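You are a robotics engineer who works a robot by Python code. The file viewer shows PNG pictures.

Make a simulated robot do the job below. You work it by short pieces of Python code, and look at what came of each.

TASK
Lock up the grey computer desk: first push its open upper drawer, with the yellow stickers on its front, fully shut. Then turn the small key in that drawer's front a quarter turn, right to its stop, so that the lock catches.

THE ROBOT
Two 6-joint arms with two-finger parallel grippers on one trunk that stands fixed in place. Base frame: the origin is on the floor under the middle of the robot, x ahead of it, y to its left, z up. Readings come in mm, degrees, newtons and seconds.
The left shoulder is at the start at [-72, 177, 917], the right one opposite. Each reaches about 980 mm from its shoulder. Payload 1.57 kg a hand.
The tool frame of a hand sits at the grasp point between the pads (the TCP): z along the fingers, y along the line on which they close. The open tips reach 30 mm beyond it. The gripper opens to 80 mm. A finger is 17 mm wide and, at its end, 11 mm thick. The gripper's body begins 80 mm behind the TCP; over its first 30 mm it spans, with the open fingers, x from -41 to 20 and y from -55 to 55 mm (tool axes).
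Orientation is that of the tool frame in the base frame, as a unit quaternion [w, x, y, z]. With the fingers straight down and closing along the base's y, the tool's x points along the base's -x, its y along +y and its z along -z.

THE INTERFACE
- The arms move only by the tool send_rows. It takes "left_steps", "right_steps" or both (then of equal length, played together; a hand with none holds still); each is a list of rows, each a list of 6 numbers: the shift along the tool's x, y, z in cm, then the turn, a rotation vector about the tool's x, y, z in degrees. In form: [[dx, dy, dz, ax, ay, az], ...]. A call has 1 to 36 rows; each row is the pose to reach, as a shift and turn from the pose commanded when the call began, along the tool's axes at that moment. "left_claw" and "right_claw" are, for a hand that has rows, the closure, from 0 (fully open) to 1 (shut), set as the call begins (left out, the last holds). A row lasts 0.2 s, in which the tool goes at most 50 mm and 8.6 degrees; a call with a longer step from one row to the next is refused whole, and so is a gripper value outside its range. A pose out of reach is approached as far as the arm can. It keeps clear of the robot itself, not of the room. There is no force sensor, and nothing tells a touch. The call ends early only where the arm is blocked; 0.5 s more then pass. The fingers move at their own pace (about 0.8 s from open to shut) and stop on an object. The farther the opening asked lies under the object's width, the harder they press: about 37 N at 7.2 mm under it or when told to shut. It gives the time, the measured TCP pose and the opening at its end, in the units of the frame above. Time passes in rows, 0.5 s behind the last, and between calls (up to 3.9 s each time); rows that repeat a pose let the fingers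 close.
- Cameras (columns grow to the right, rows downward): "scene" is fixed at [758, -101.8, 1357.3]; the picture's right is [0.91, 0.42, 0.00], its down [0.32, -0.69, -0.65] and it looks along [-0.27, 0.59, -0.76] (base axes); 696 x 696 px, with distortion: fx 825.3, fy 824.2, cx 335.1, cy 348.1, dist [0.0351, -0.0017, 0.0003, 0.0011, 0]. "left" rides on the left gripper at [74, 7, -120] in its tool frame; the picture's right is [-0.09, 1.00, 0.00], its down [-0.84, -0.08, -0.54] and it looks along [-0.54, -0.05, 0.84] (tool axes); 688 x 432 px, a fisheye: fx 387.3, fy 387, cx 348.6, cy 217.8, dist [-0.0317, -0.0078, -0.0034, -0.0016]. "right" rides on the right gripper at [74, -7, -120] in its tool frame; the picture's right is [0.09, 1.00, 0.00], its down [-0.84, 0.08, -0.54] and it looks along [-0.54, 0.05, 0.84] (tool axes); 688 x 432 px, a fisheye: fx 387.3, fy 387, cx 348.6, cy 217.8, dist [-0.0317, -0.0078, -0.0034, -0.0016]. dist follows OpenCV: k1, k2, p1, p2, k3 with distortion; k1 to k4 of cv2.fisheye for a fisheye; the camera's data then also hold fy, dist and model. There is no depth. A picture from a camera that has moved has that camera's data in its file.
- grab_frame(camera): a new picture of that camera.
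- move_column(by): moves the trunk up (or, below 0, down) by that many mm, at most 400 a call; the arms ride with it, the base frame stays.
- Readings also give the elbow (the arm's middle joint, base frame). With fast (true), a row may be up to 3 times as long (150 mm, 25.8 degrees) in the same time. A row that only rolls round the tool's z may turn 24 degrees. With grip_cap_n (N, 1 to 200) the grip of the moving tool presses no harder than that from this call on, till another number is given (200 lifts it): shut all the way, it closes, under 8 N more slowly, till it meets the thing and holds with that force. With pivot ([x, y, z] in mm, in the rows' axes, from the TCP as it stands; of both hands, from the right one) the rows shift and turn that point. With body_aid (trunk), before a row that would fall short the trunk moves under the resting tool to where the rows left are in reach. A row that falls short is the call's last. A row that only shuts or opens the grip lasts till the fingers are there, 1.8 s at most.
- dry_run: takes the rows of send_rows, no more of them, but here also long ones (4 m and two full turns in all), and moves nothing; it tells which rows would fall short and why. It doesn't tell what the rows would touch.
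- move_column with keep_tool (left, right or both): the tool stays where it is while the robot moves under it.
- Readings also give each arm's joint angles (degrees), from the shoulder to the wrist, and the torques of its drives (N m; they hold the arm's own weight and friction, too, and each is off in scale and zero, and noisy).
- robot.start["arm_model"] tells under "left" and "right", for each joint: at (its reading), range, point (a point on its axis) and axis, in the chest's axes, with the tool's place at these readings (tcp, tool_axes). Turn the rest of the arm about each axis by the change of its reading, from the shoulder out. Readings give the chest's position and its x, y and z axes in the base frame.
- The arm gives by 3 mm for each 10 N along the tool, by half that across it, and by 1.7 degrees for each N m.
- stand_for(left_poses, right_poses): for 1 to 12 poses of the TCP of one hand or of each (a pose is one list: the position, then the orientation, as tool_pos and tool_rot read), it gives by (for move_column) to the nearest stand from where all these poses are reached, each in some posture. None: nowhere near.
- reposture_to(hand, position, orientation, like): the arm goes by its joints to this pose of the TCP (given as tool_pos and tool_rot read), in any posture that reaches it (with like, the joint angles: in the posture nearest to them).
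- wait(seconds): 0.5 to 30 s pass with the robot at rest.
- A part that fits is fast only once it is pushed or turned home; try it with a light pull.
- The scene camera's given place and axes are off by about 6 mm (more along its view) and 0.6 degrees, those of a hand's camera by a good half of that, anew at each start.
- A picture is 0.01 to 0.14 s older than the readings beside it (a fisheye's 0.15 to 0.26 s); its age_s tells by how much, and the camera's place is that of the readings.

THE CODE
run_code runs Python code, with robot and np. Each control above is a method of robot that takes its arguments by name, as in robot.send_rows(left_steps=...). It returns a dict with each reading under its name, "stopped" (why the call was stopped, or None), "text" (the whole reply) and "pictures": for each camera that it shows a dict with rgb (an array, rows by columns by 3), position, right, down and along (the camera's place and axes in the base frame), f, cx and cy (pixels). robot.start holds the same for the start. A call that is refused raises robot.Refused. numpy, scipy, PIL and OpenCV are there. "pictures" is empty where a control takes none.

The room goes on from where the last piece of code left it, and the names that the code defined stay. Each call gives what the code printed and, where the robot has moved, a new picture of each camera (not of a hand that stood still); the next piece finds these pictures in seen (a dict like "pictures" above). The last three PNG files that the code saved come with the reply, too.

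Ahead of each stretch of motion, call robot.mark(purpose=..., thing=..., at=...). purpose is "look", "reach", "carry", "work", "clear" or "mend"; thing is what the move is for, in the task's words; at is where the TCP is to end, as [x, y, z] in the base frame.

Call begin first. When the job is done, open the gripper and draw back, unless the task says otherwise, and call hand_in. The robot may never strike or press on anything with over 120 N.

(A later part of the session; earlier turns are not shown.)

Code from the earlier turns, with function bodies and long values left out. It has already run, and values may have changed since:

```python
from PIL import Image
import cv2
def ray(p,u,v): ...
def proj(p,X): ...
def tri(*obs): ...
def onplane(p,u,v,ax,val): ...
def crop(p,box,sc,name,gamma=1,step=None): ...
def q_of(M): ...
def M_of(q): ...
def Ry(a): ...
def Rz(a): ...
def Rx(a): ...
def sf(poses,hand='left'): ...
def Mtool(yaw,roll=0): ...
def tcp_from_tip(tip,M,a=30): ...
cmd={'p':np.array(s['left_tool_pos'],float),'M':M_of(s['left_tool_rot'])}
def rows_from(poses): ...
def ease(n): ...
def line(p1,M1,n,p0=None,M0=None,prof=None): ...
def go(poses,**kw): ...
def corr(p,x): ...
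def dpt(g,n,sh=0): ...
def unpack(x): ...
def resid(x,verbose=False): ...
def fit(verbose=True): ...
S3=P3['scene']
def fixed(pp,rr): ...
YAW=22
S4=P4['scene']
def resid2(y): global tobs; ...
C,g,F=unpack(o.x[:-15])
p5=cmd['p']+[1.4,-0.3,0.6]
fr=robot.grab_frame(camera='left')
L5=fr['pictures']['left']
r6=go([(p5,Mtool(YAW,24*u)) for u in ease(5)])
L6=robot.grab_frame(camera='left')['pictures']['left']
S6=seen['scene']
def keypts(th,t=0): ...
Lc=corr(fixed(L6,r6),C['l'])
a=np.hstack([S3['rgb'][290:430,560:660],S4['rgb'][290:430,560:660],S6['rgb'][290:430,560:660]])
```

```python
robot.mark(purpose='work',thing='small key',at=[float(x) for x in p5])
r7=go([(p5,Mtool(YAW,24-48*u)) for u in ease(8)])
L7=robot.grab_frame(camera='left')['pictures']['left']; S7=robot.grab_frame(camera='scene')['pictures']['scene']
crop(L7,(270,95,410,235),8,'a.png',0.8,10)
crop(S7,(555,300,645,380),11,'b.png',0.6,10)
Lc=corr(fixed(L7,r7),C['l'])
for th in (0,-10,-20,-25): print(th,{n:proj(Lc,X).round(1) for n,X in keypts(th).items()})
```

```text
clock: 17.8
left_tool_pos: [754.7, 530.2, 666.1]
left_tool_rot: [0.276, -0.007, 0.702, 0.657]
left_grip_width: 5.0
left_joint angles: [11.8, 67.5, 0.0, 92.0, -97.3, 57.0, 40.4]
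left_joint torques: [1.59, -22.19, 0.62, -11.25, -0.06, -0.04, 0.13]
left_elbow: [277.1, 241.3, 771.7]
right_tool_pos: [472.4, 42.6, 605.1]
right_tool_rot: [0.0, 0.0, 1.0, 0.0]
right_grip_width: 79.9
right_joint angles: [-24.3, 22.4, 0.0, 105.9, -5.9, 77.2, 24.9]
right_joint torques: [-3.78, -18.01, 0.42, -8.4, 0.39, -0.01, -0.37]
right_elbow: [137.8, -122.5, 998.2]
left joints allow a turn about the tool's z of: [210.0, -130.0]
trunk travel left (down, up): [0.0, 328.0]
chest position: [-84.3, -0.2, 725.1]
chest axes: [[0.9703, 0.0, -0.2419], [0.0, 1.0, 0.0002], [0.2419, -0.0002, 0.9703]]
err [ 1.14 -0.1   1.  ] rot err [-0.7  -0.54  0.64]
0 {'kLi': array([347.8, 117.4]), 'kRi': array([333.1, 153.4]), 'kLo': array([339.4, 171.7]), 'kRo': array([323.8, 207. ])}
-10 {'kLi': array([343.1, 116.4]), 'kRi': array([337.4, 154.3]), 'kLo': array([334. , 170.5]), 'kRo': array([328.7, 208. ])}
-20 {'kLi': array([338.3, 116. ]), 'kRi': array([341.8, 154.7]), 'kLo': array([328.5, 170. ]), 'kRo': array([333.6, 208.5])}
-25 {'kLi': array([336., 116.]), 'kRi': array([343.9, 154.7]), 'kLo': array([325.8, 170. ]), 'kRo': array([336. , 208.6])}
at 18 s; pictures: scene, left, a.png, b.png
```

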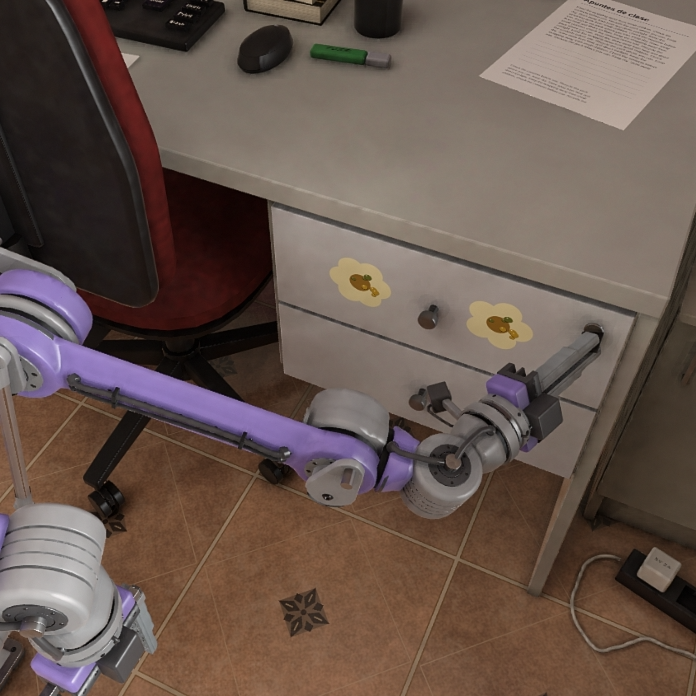

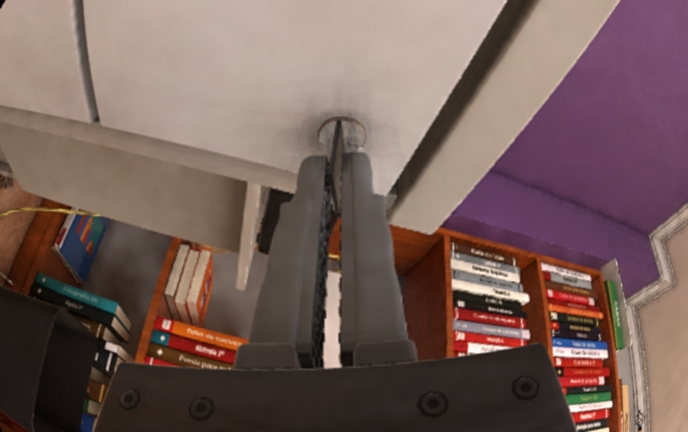

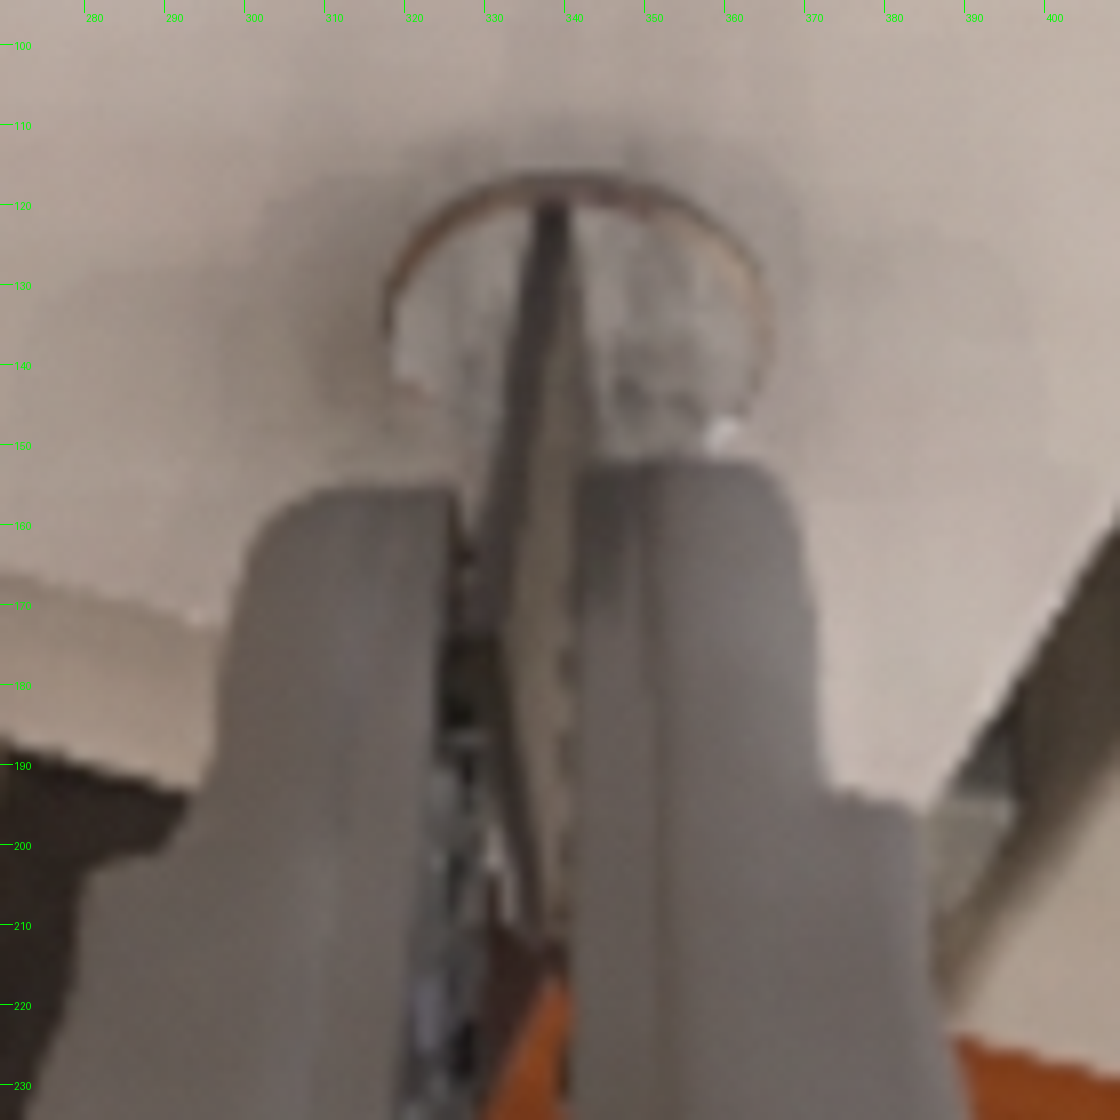

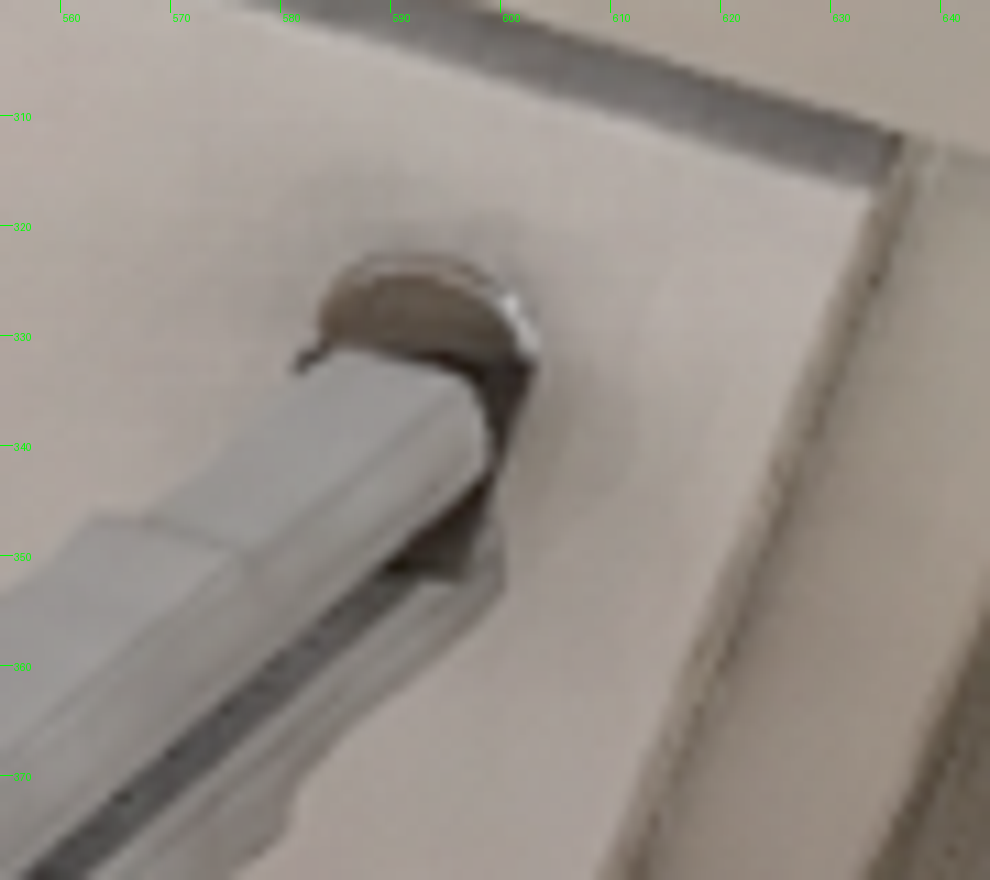

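```python
robot.mark(purpose='work',thing='small key',at=[float(x) for x in p5])
r8=go([(p5,Mtool(YAW,-24-74*u)) for u in ease(12)])
L8=robot.grab_frame(camera='left')['pictures']['left']; S8=robot.grab_frame(camera='scene')['pictures']['scene']
crop(L8,(270,95,410,235),8,'a.png',0.7,10)
crop(S8,(555,300,645,380),11,'b.png',0.6,10)
Lc=corr(fixed(L8,r8),C['l']); Sc=corr(S8,C['s'])
for th in (-70,-80,-90,-100): 
    print(th,{n:proj(Lc,X).round(1) for n,X in keypts(th).items()})
    print('  S',{n:proj(Sc,X).round(1) for n,X in keypts(th).items()})
```

```text
clock: 20.6
left_tool_pos: [753.9, 530.4, 666.2]
left_tool_rot: [0.608, -0.433, 0.558, 0.362]
left_grip_width: 10.7
left_joint angles: [11.7, 67.8, 0.0, 91.1, -96.1, 57.5, 113.5]
left_joint torques: [0.96, -21.98, 0.79, -10.69, -0.32, -0.47, 0.4]
left_elbow: [277.9, 241.3, 766.0]
right_tool_pos: [472.4, 42.6, 605.1]
right_tool_rot: [0.0, 0.0, 1.0, 0.0]
right_grip_width: 79.9
right_joint angles: [-24.3, 22.4, 0.0, 105.9, -5.9, 77.2, 24.9]
right_joint torques: [-3.84, -18.79, 1.32, -8.64, 0.41, -0.17, -0.33]
right_elbow: [137.8, -122.5, 998.2]
left joints allow a turn about the tool's z of: [280.0, -50.0]
trunk travel left (down, up): [0.0, 328.0]
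chest position: [-84.3, -0.2, 725.1]
chest axes: [[0.9703, 0.0, -0.2418], [0.0, 1.0, 0.0002], [0.2418, -0.0002, 0.9703]]
err [0.34 0.1  1.1 ] rot err [-0.56 -0.18  0.96]
-70 {'kLi': array([369.1, 136.1]), 'kRi': array([350.6, 176.8]), 'kLo': array([342.5, 163.3]), 'kRo': array([323.1, 209. ])}
  S {'kLi': array([586.7, 336.8]), 'kRi': array([598.4, 326. ]), 'kLo': array([579.7, 356.1]), 'kRo': array([591.6, 345.5])}
-80 {'kLi': array([364.9, 134.3]), 'kRi': array([354.4, 178.6]), 'kLo': array([337.6, 161.1]), 'kRo': array([327.5, 211.1])}
  S {'kLi': array([588.3, 337.7]), 'kRi': array([596.8, 325.1]), 'kLo': array([581.3, 357. ]), 'kRo': array([589.9, 344.7])}
-90 {'kLi': array([360.6, 133.2]), 'kRi': array([358.5, 179.7]), 'kLo': array([332.6, 159.8]), 'kRo': array([332.2, 212.6])}
  S {'kLi': array([590. , 338.3]), 'kRi': array([595. , 324.5]), 'kLo': array([583.1, 357.7]), 'kRo': array([588. , 343.9])}
-100 {'kLi': array([356.3, 132.9]), 'kRi': array([362.6, 180.2]), 'kLo': array([327.7, 159.3]), 'kRo': array([336.8, 213.3])}
  S {'kLi': array([591.9, 338.8]), 'kRi': array([593.1, 324. ]), 'kLo': array([585. , 358.2]), 'kRo': array([586.1, 343.5])}
at 21 s; pictures: scene, left, a.png, b.png
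```

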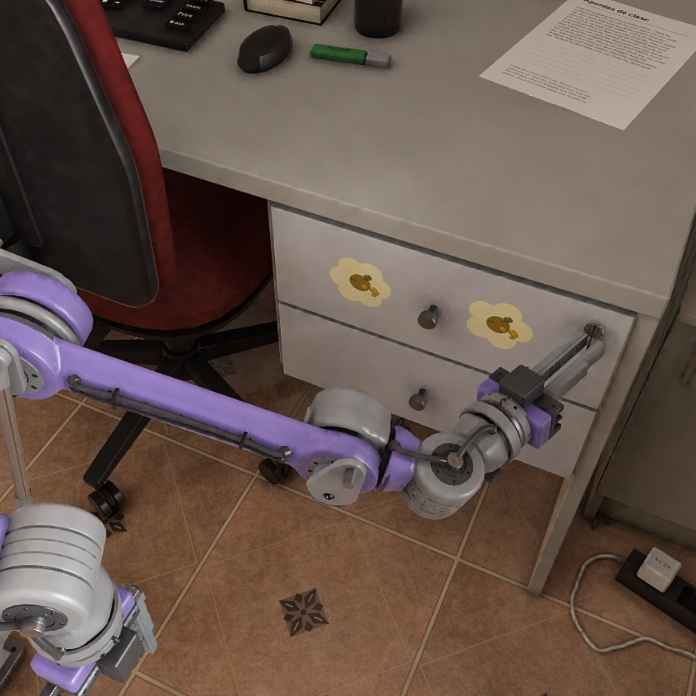

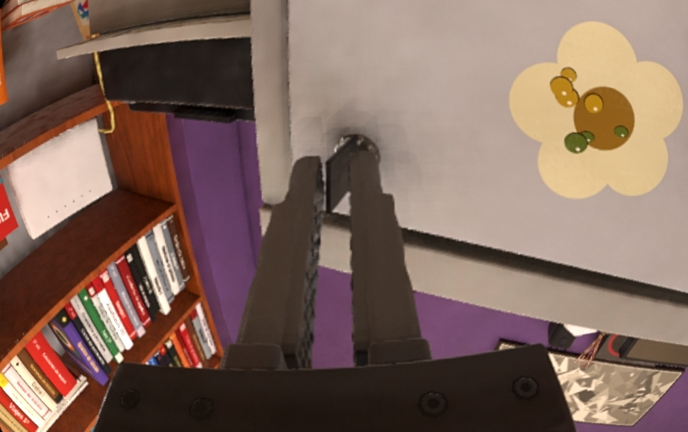

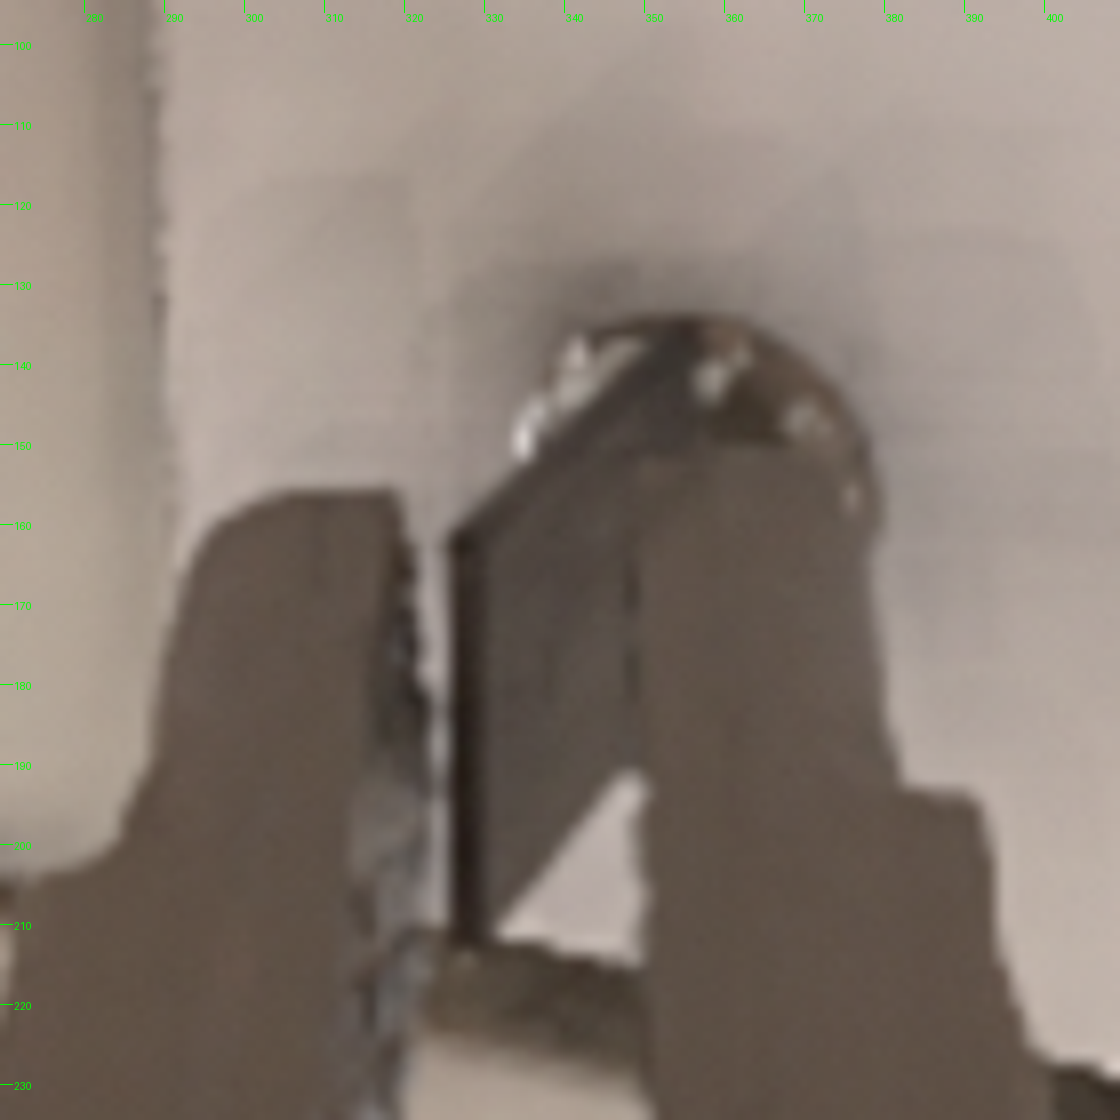

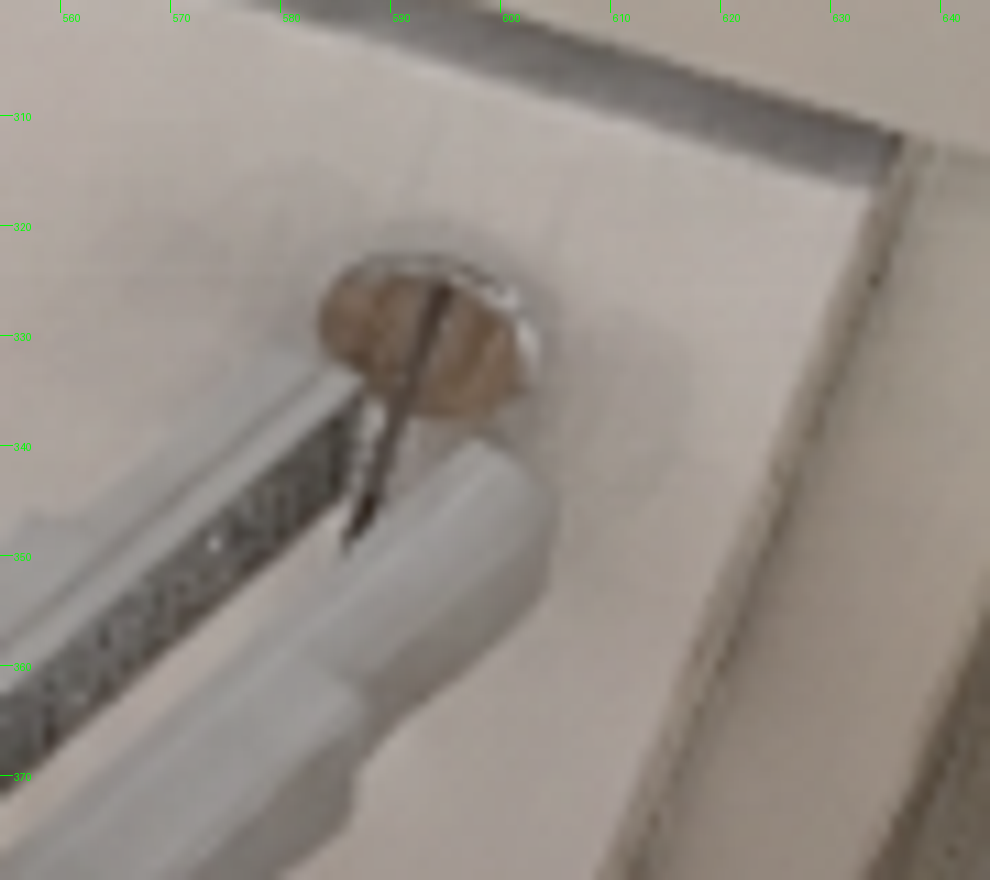

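```python
M8=cmd['M']; p9=cmd['p']-110*M8[:,2]
robot.mark(purpose='clear',thing='small key',at=[float(x) for x in p9])
r9=go([(cmd['p'],M8)],left_claw=0.65)
assert r9['left_grip_width']>22
r10=go(line(p9,M8,8),left_claw=0.0)
L9=robot.grab_frame(camera='left')['pictures']['left']; S9=robot.grab_frame(camera='scene')['pictures']['scene']
Lc=corr(fixed(L9,r10),C['l']); Sc=corr(S9,C['s'])
c=proj(Lc,keypts(-90)['kLo']).astype(int)
crop(L9,(c[0]-45,c[1]-40,c[0]+55,c[1]+60),10,'a.png',0.7,10)
crop(S9,(555,300,645,420),9,'b.png',0.6,10)
for th in (-80,-90,-100): 
    print(th,{n:proj(Lc,X).round(1) for n,X in keypts(th).items()})
    print('  S',{n:proj(Sc,X).round(1) for n,X in keypts(th).items()})
a=np.hstack([S3['rgb'][190:330,255:395],S9['rgb'][190:330,255:395]])
Image.fromarray(a).resize((1400,700),Image.BICUBIC).save('c.png')
gA=cv2.cvtColor(S3['rgb'][252:292,325:358],cv2.COLOR_RGB2GRAY); gB=cv2.cvtColor(S9['rgb'][247:297,320:363],cv2.COLOR_RGB2GRAY)
print('sticker shift px',np.array(cv2.minMaxLoc(cv2.matchTemplate(gB,gA,cv2.TM_CCOEFF_NORMED))[3])-5)
```

```text
clock: 21.4
left_tool_pos: [752.5, 530.6, 663.2]
left_tool_rot: [0.612, -0.435, 0.557, 0.356]
left_grip_width: 27.4
left_joint angles: [11.8, 67.6, 0.0, 91.5, -96.3, 57.1, 114.3]
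left_joint torques: [2.17, -22.7, 0.76, -11.52, -1.06, 0.07, 0.05]
left_elbow: [276.4, 241.4, 768.9]
right_tool_pos: [472.5, 42.7, 605.0]
right_tool_rot: [0.0, 0.0, 1.0, 0.0]
right_grip_width: 79.9
right_joint angles: [-24.3, 22.4, 0.0, 105.9, -5.9, 77.2, 24.9]
right_joint torques: [-4.09, -19.03, 1.06, -8.66, 0.37, -0.14, -0.25]
right_elbow: [137.8, -122.5, 998.2]
left joints allow a turn about the tool's z of: [280.0, -50.0]
trunk travel left (down, up): [0.0, 328.0]
chest position: [-84.2, -0.1, 725.1]
chest axes: [[0.9703, 0.0, -0.2421], [0.0, 1.0, 0.0], [0.2421, 0.0, 0.9703]]
err [-1.06  0.3  -1.9 ] rot err [-0.16 -0.13  0.2 ]
clock: 23.3
left_tool_pos: [709.9, 428.0, 664.3]
left_tool_rot: [0.613, -0.434, 0.557, 0.355]
left_grip_width: 80.1
left_joint angles: [4.1, 53.4, 0.0, 107.0, -95.9, 64.6, 113.4]
left_joint torques: [1.17, -20.54, 0.61, -11.12, -0.97, 0.17, 0.03]
left_elbow: [260.4, 196.4, 853.9]
right_tool_pos: [472.5, 42.7, 605.0]
right_tool_rot: [0.0, 0.0, 1.0, 0.0]
right_grip_width: 79.9
right_joint angles: [-24.3, 22.4, 0.0, 105.9, -5.9, 77.3, 24.9]
right_joint torques: [-4.29, -18.61, 2.2, -8.44, 0.46, -0.07, -0.28]
right_elbow: [137.8, -122.5, 998.2]
left joints allow a turn about the tool's z of: [280.0, -50.0]
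trunk travel left (down, up): [0.0, 328.0]
chest position: [-84.2, -0.1, 725.1]
chest axes: [[0.9703, 0.0, -0.242], [0.0, 1.0, 0.0], [0.242, 0.0, 0.9703]]
err [-2.45 -0.31 -0.8 ] rot err [ 0.02 -0.18  0.15]
-80 {'kLi': array([354.9,  82.3]), 'kRi': array([348.2, 111.6]), 'kLo': array([337.5,  91.6]), 'kRo': array([330.7, 124. ])}
  S {'kLi': array([588.3, 337.7]), 'kRi': array([596.8, 325.1]), 'kLo': array([581.3, 357. ]), 'kRo': array([589.9, 344.7])}
-90 {'kLi': array([352.2,  81.7]), 'kRi': array([350.8, 112.2]), 'kLo': array([334.5,  91. ]), 'kRo': array([333.5, 124.7])}
  S {'kLi': array([590. , 338.3]), 'kRi': array([595. , 324.5]), 'kLo': array([583.1, 357.7]), 'kRo': array([588. , 343.9])}
-100 {'kLi': array([349.6,  81.6]), 'kRi': array([353.4, 112.4]), 'kLo': array([331.6,  90.8]), 'kRo': array([336.3, 124.9])}
  S {'kLi': array([591.9, 338.8]), 'kRi': array([593.1, 324. ]), 'kLo': array([585. , 358.2]), 'kRo': array([586.1, 343.5])}
sticker shift px [0 0]
at 23 s; pictures: scene, left, a.png, b.png, c.png
```

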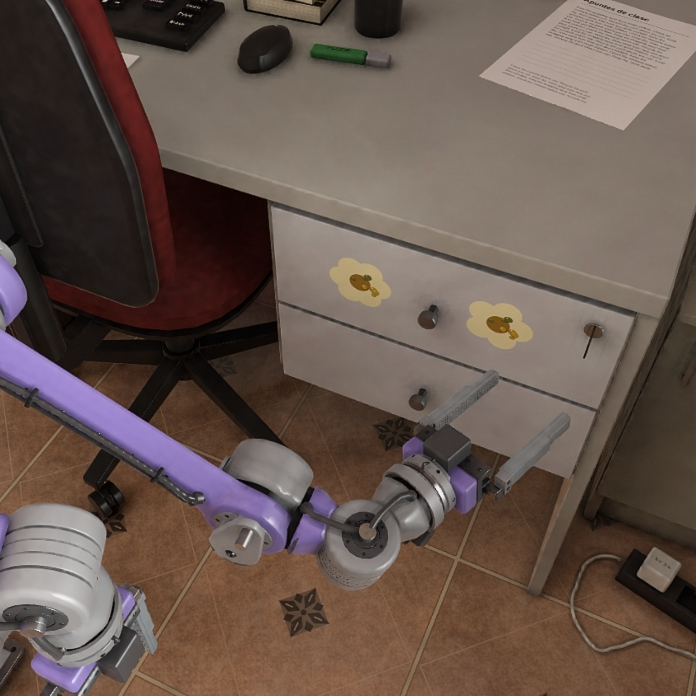

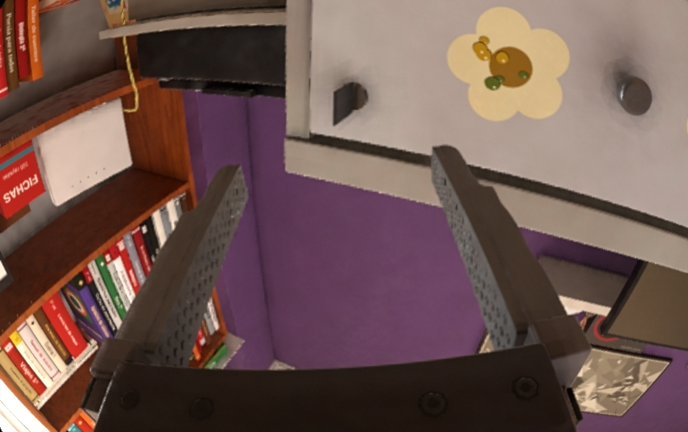

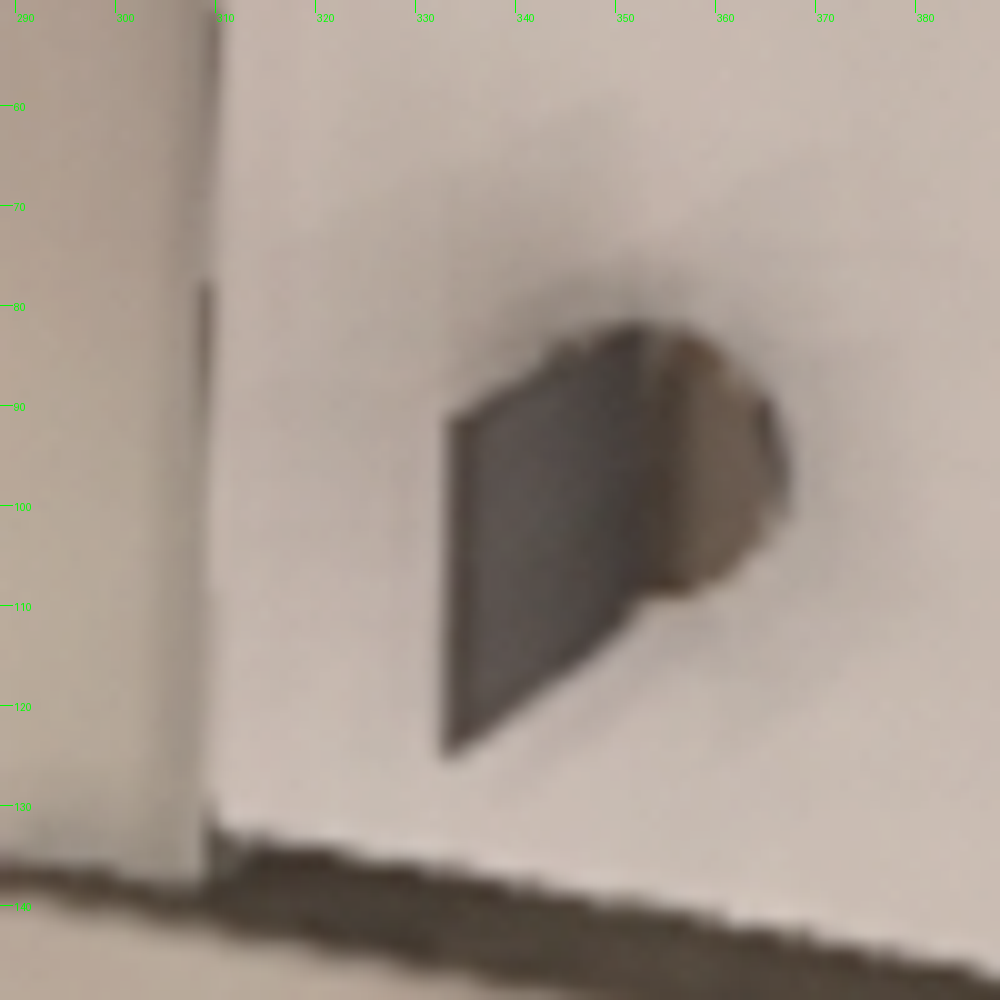

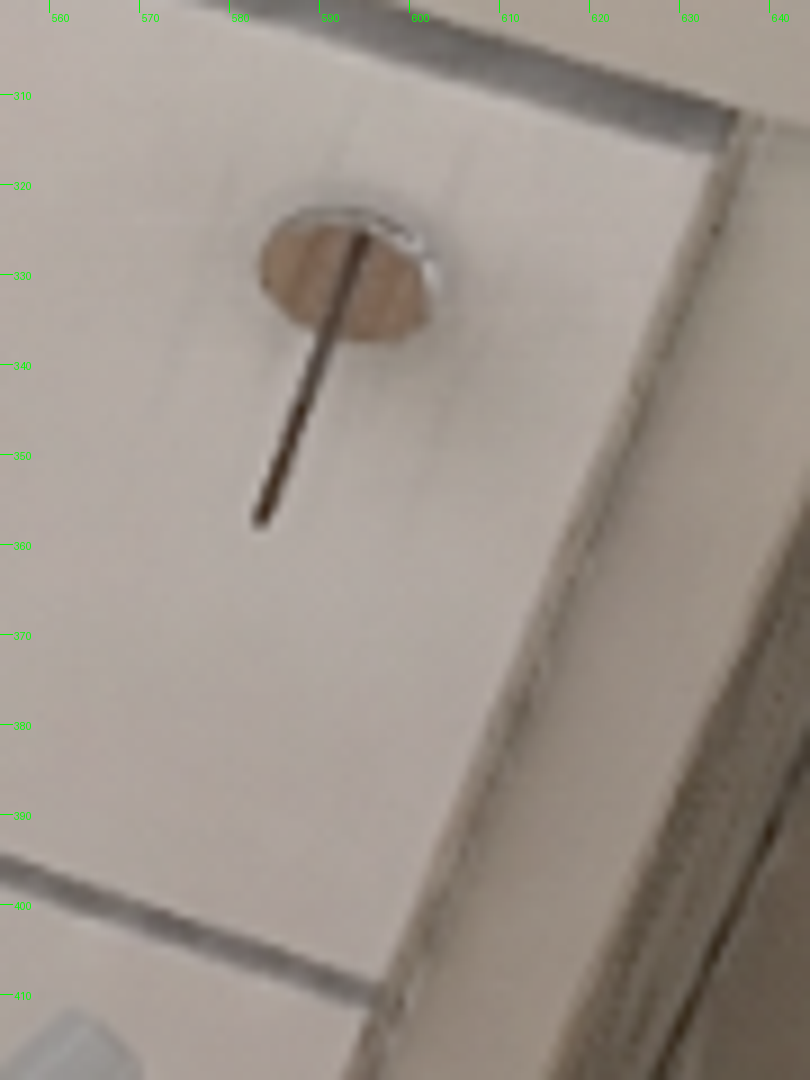

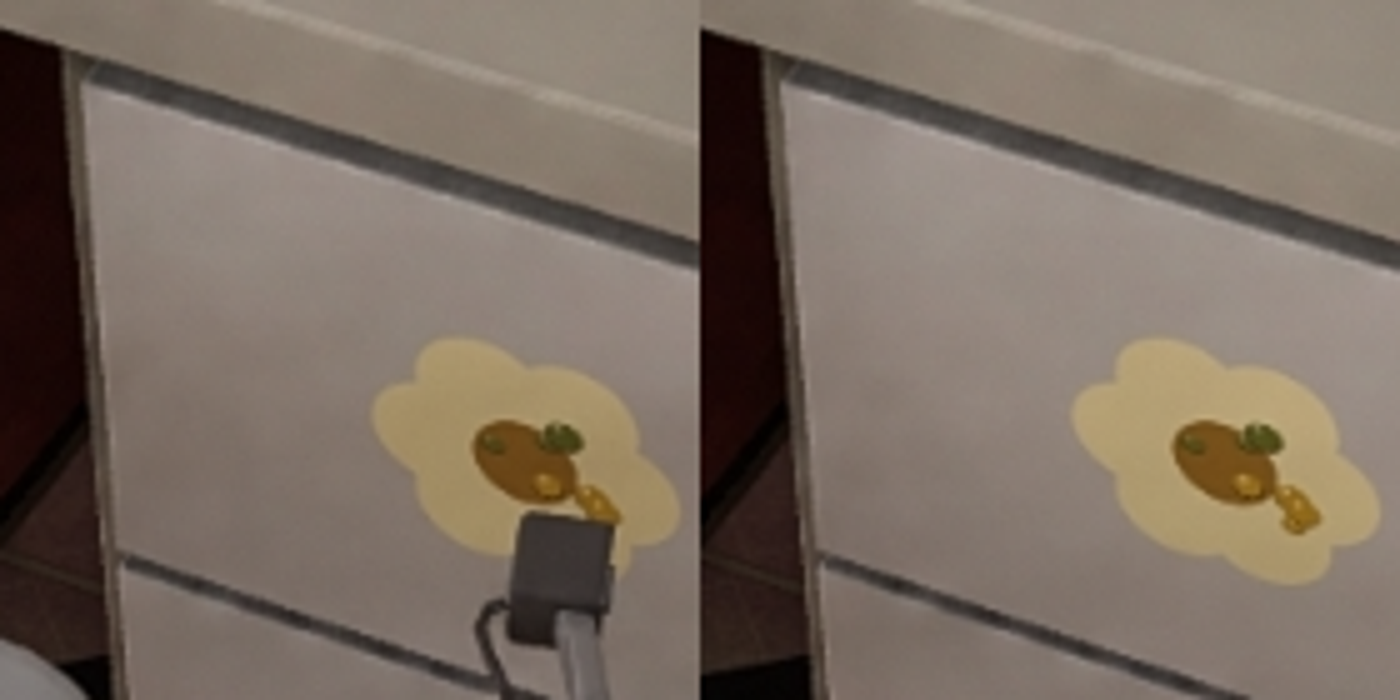

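Request:
hand_in()

```text
Handed in.
```

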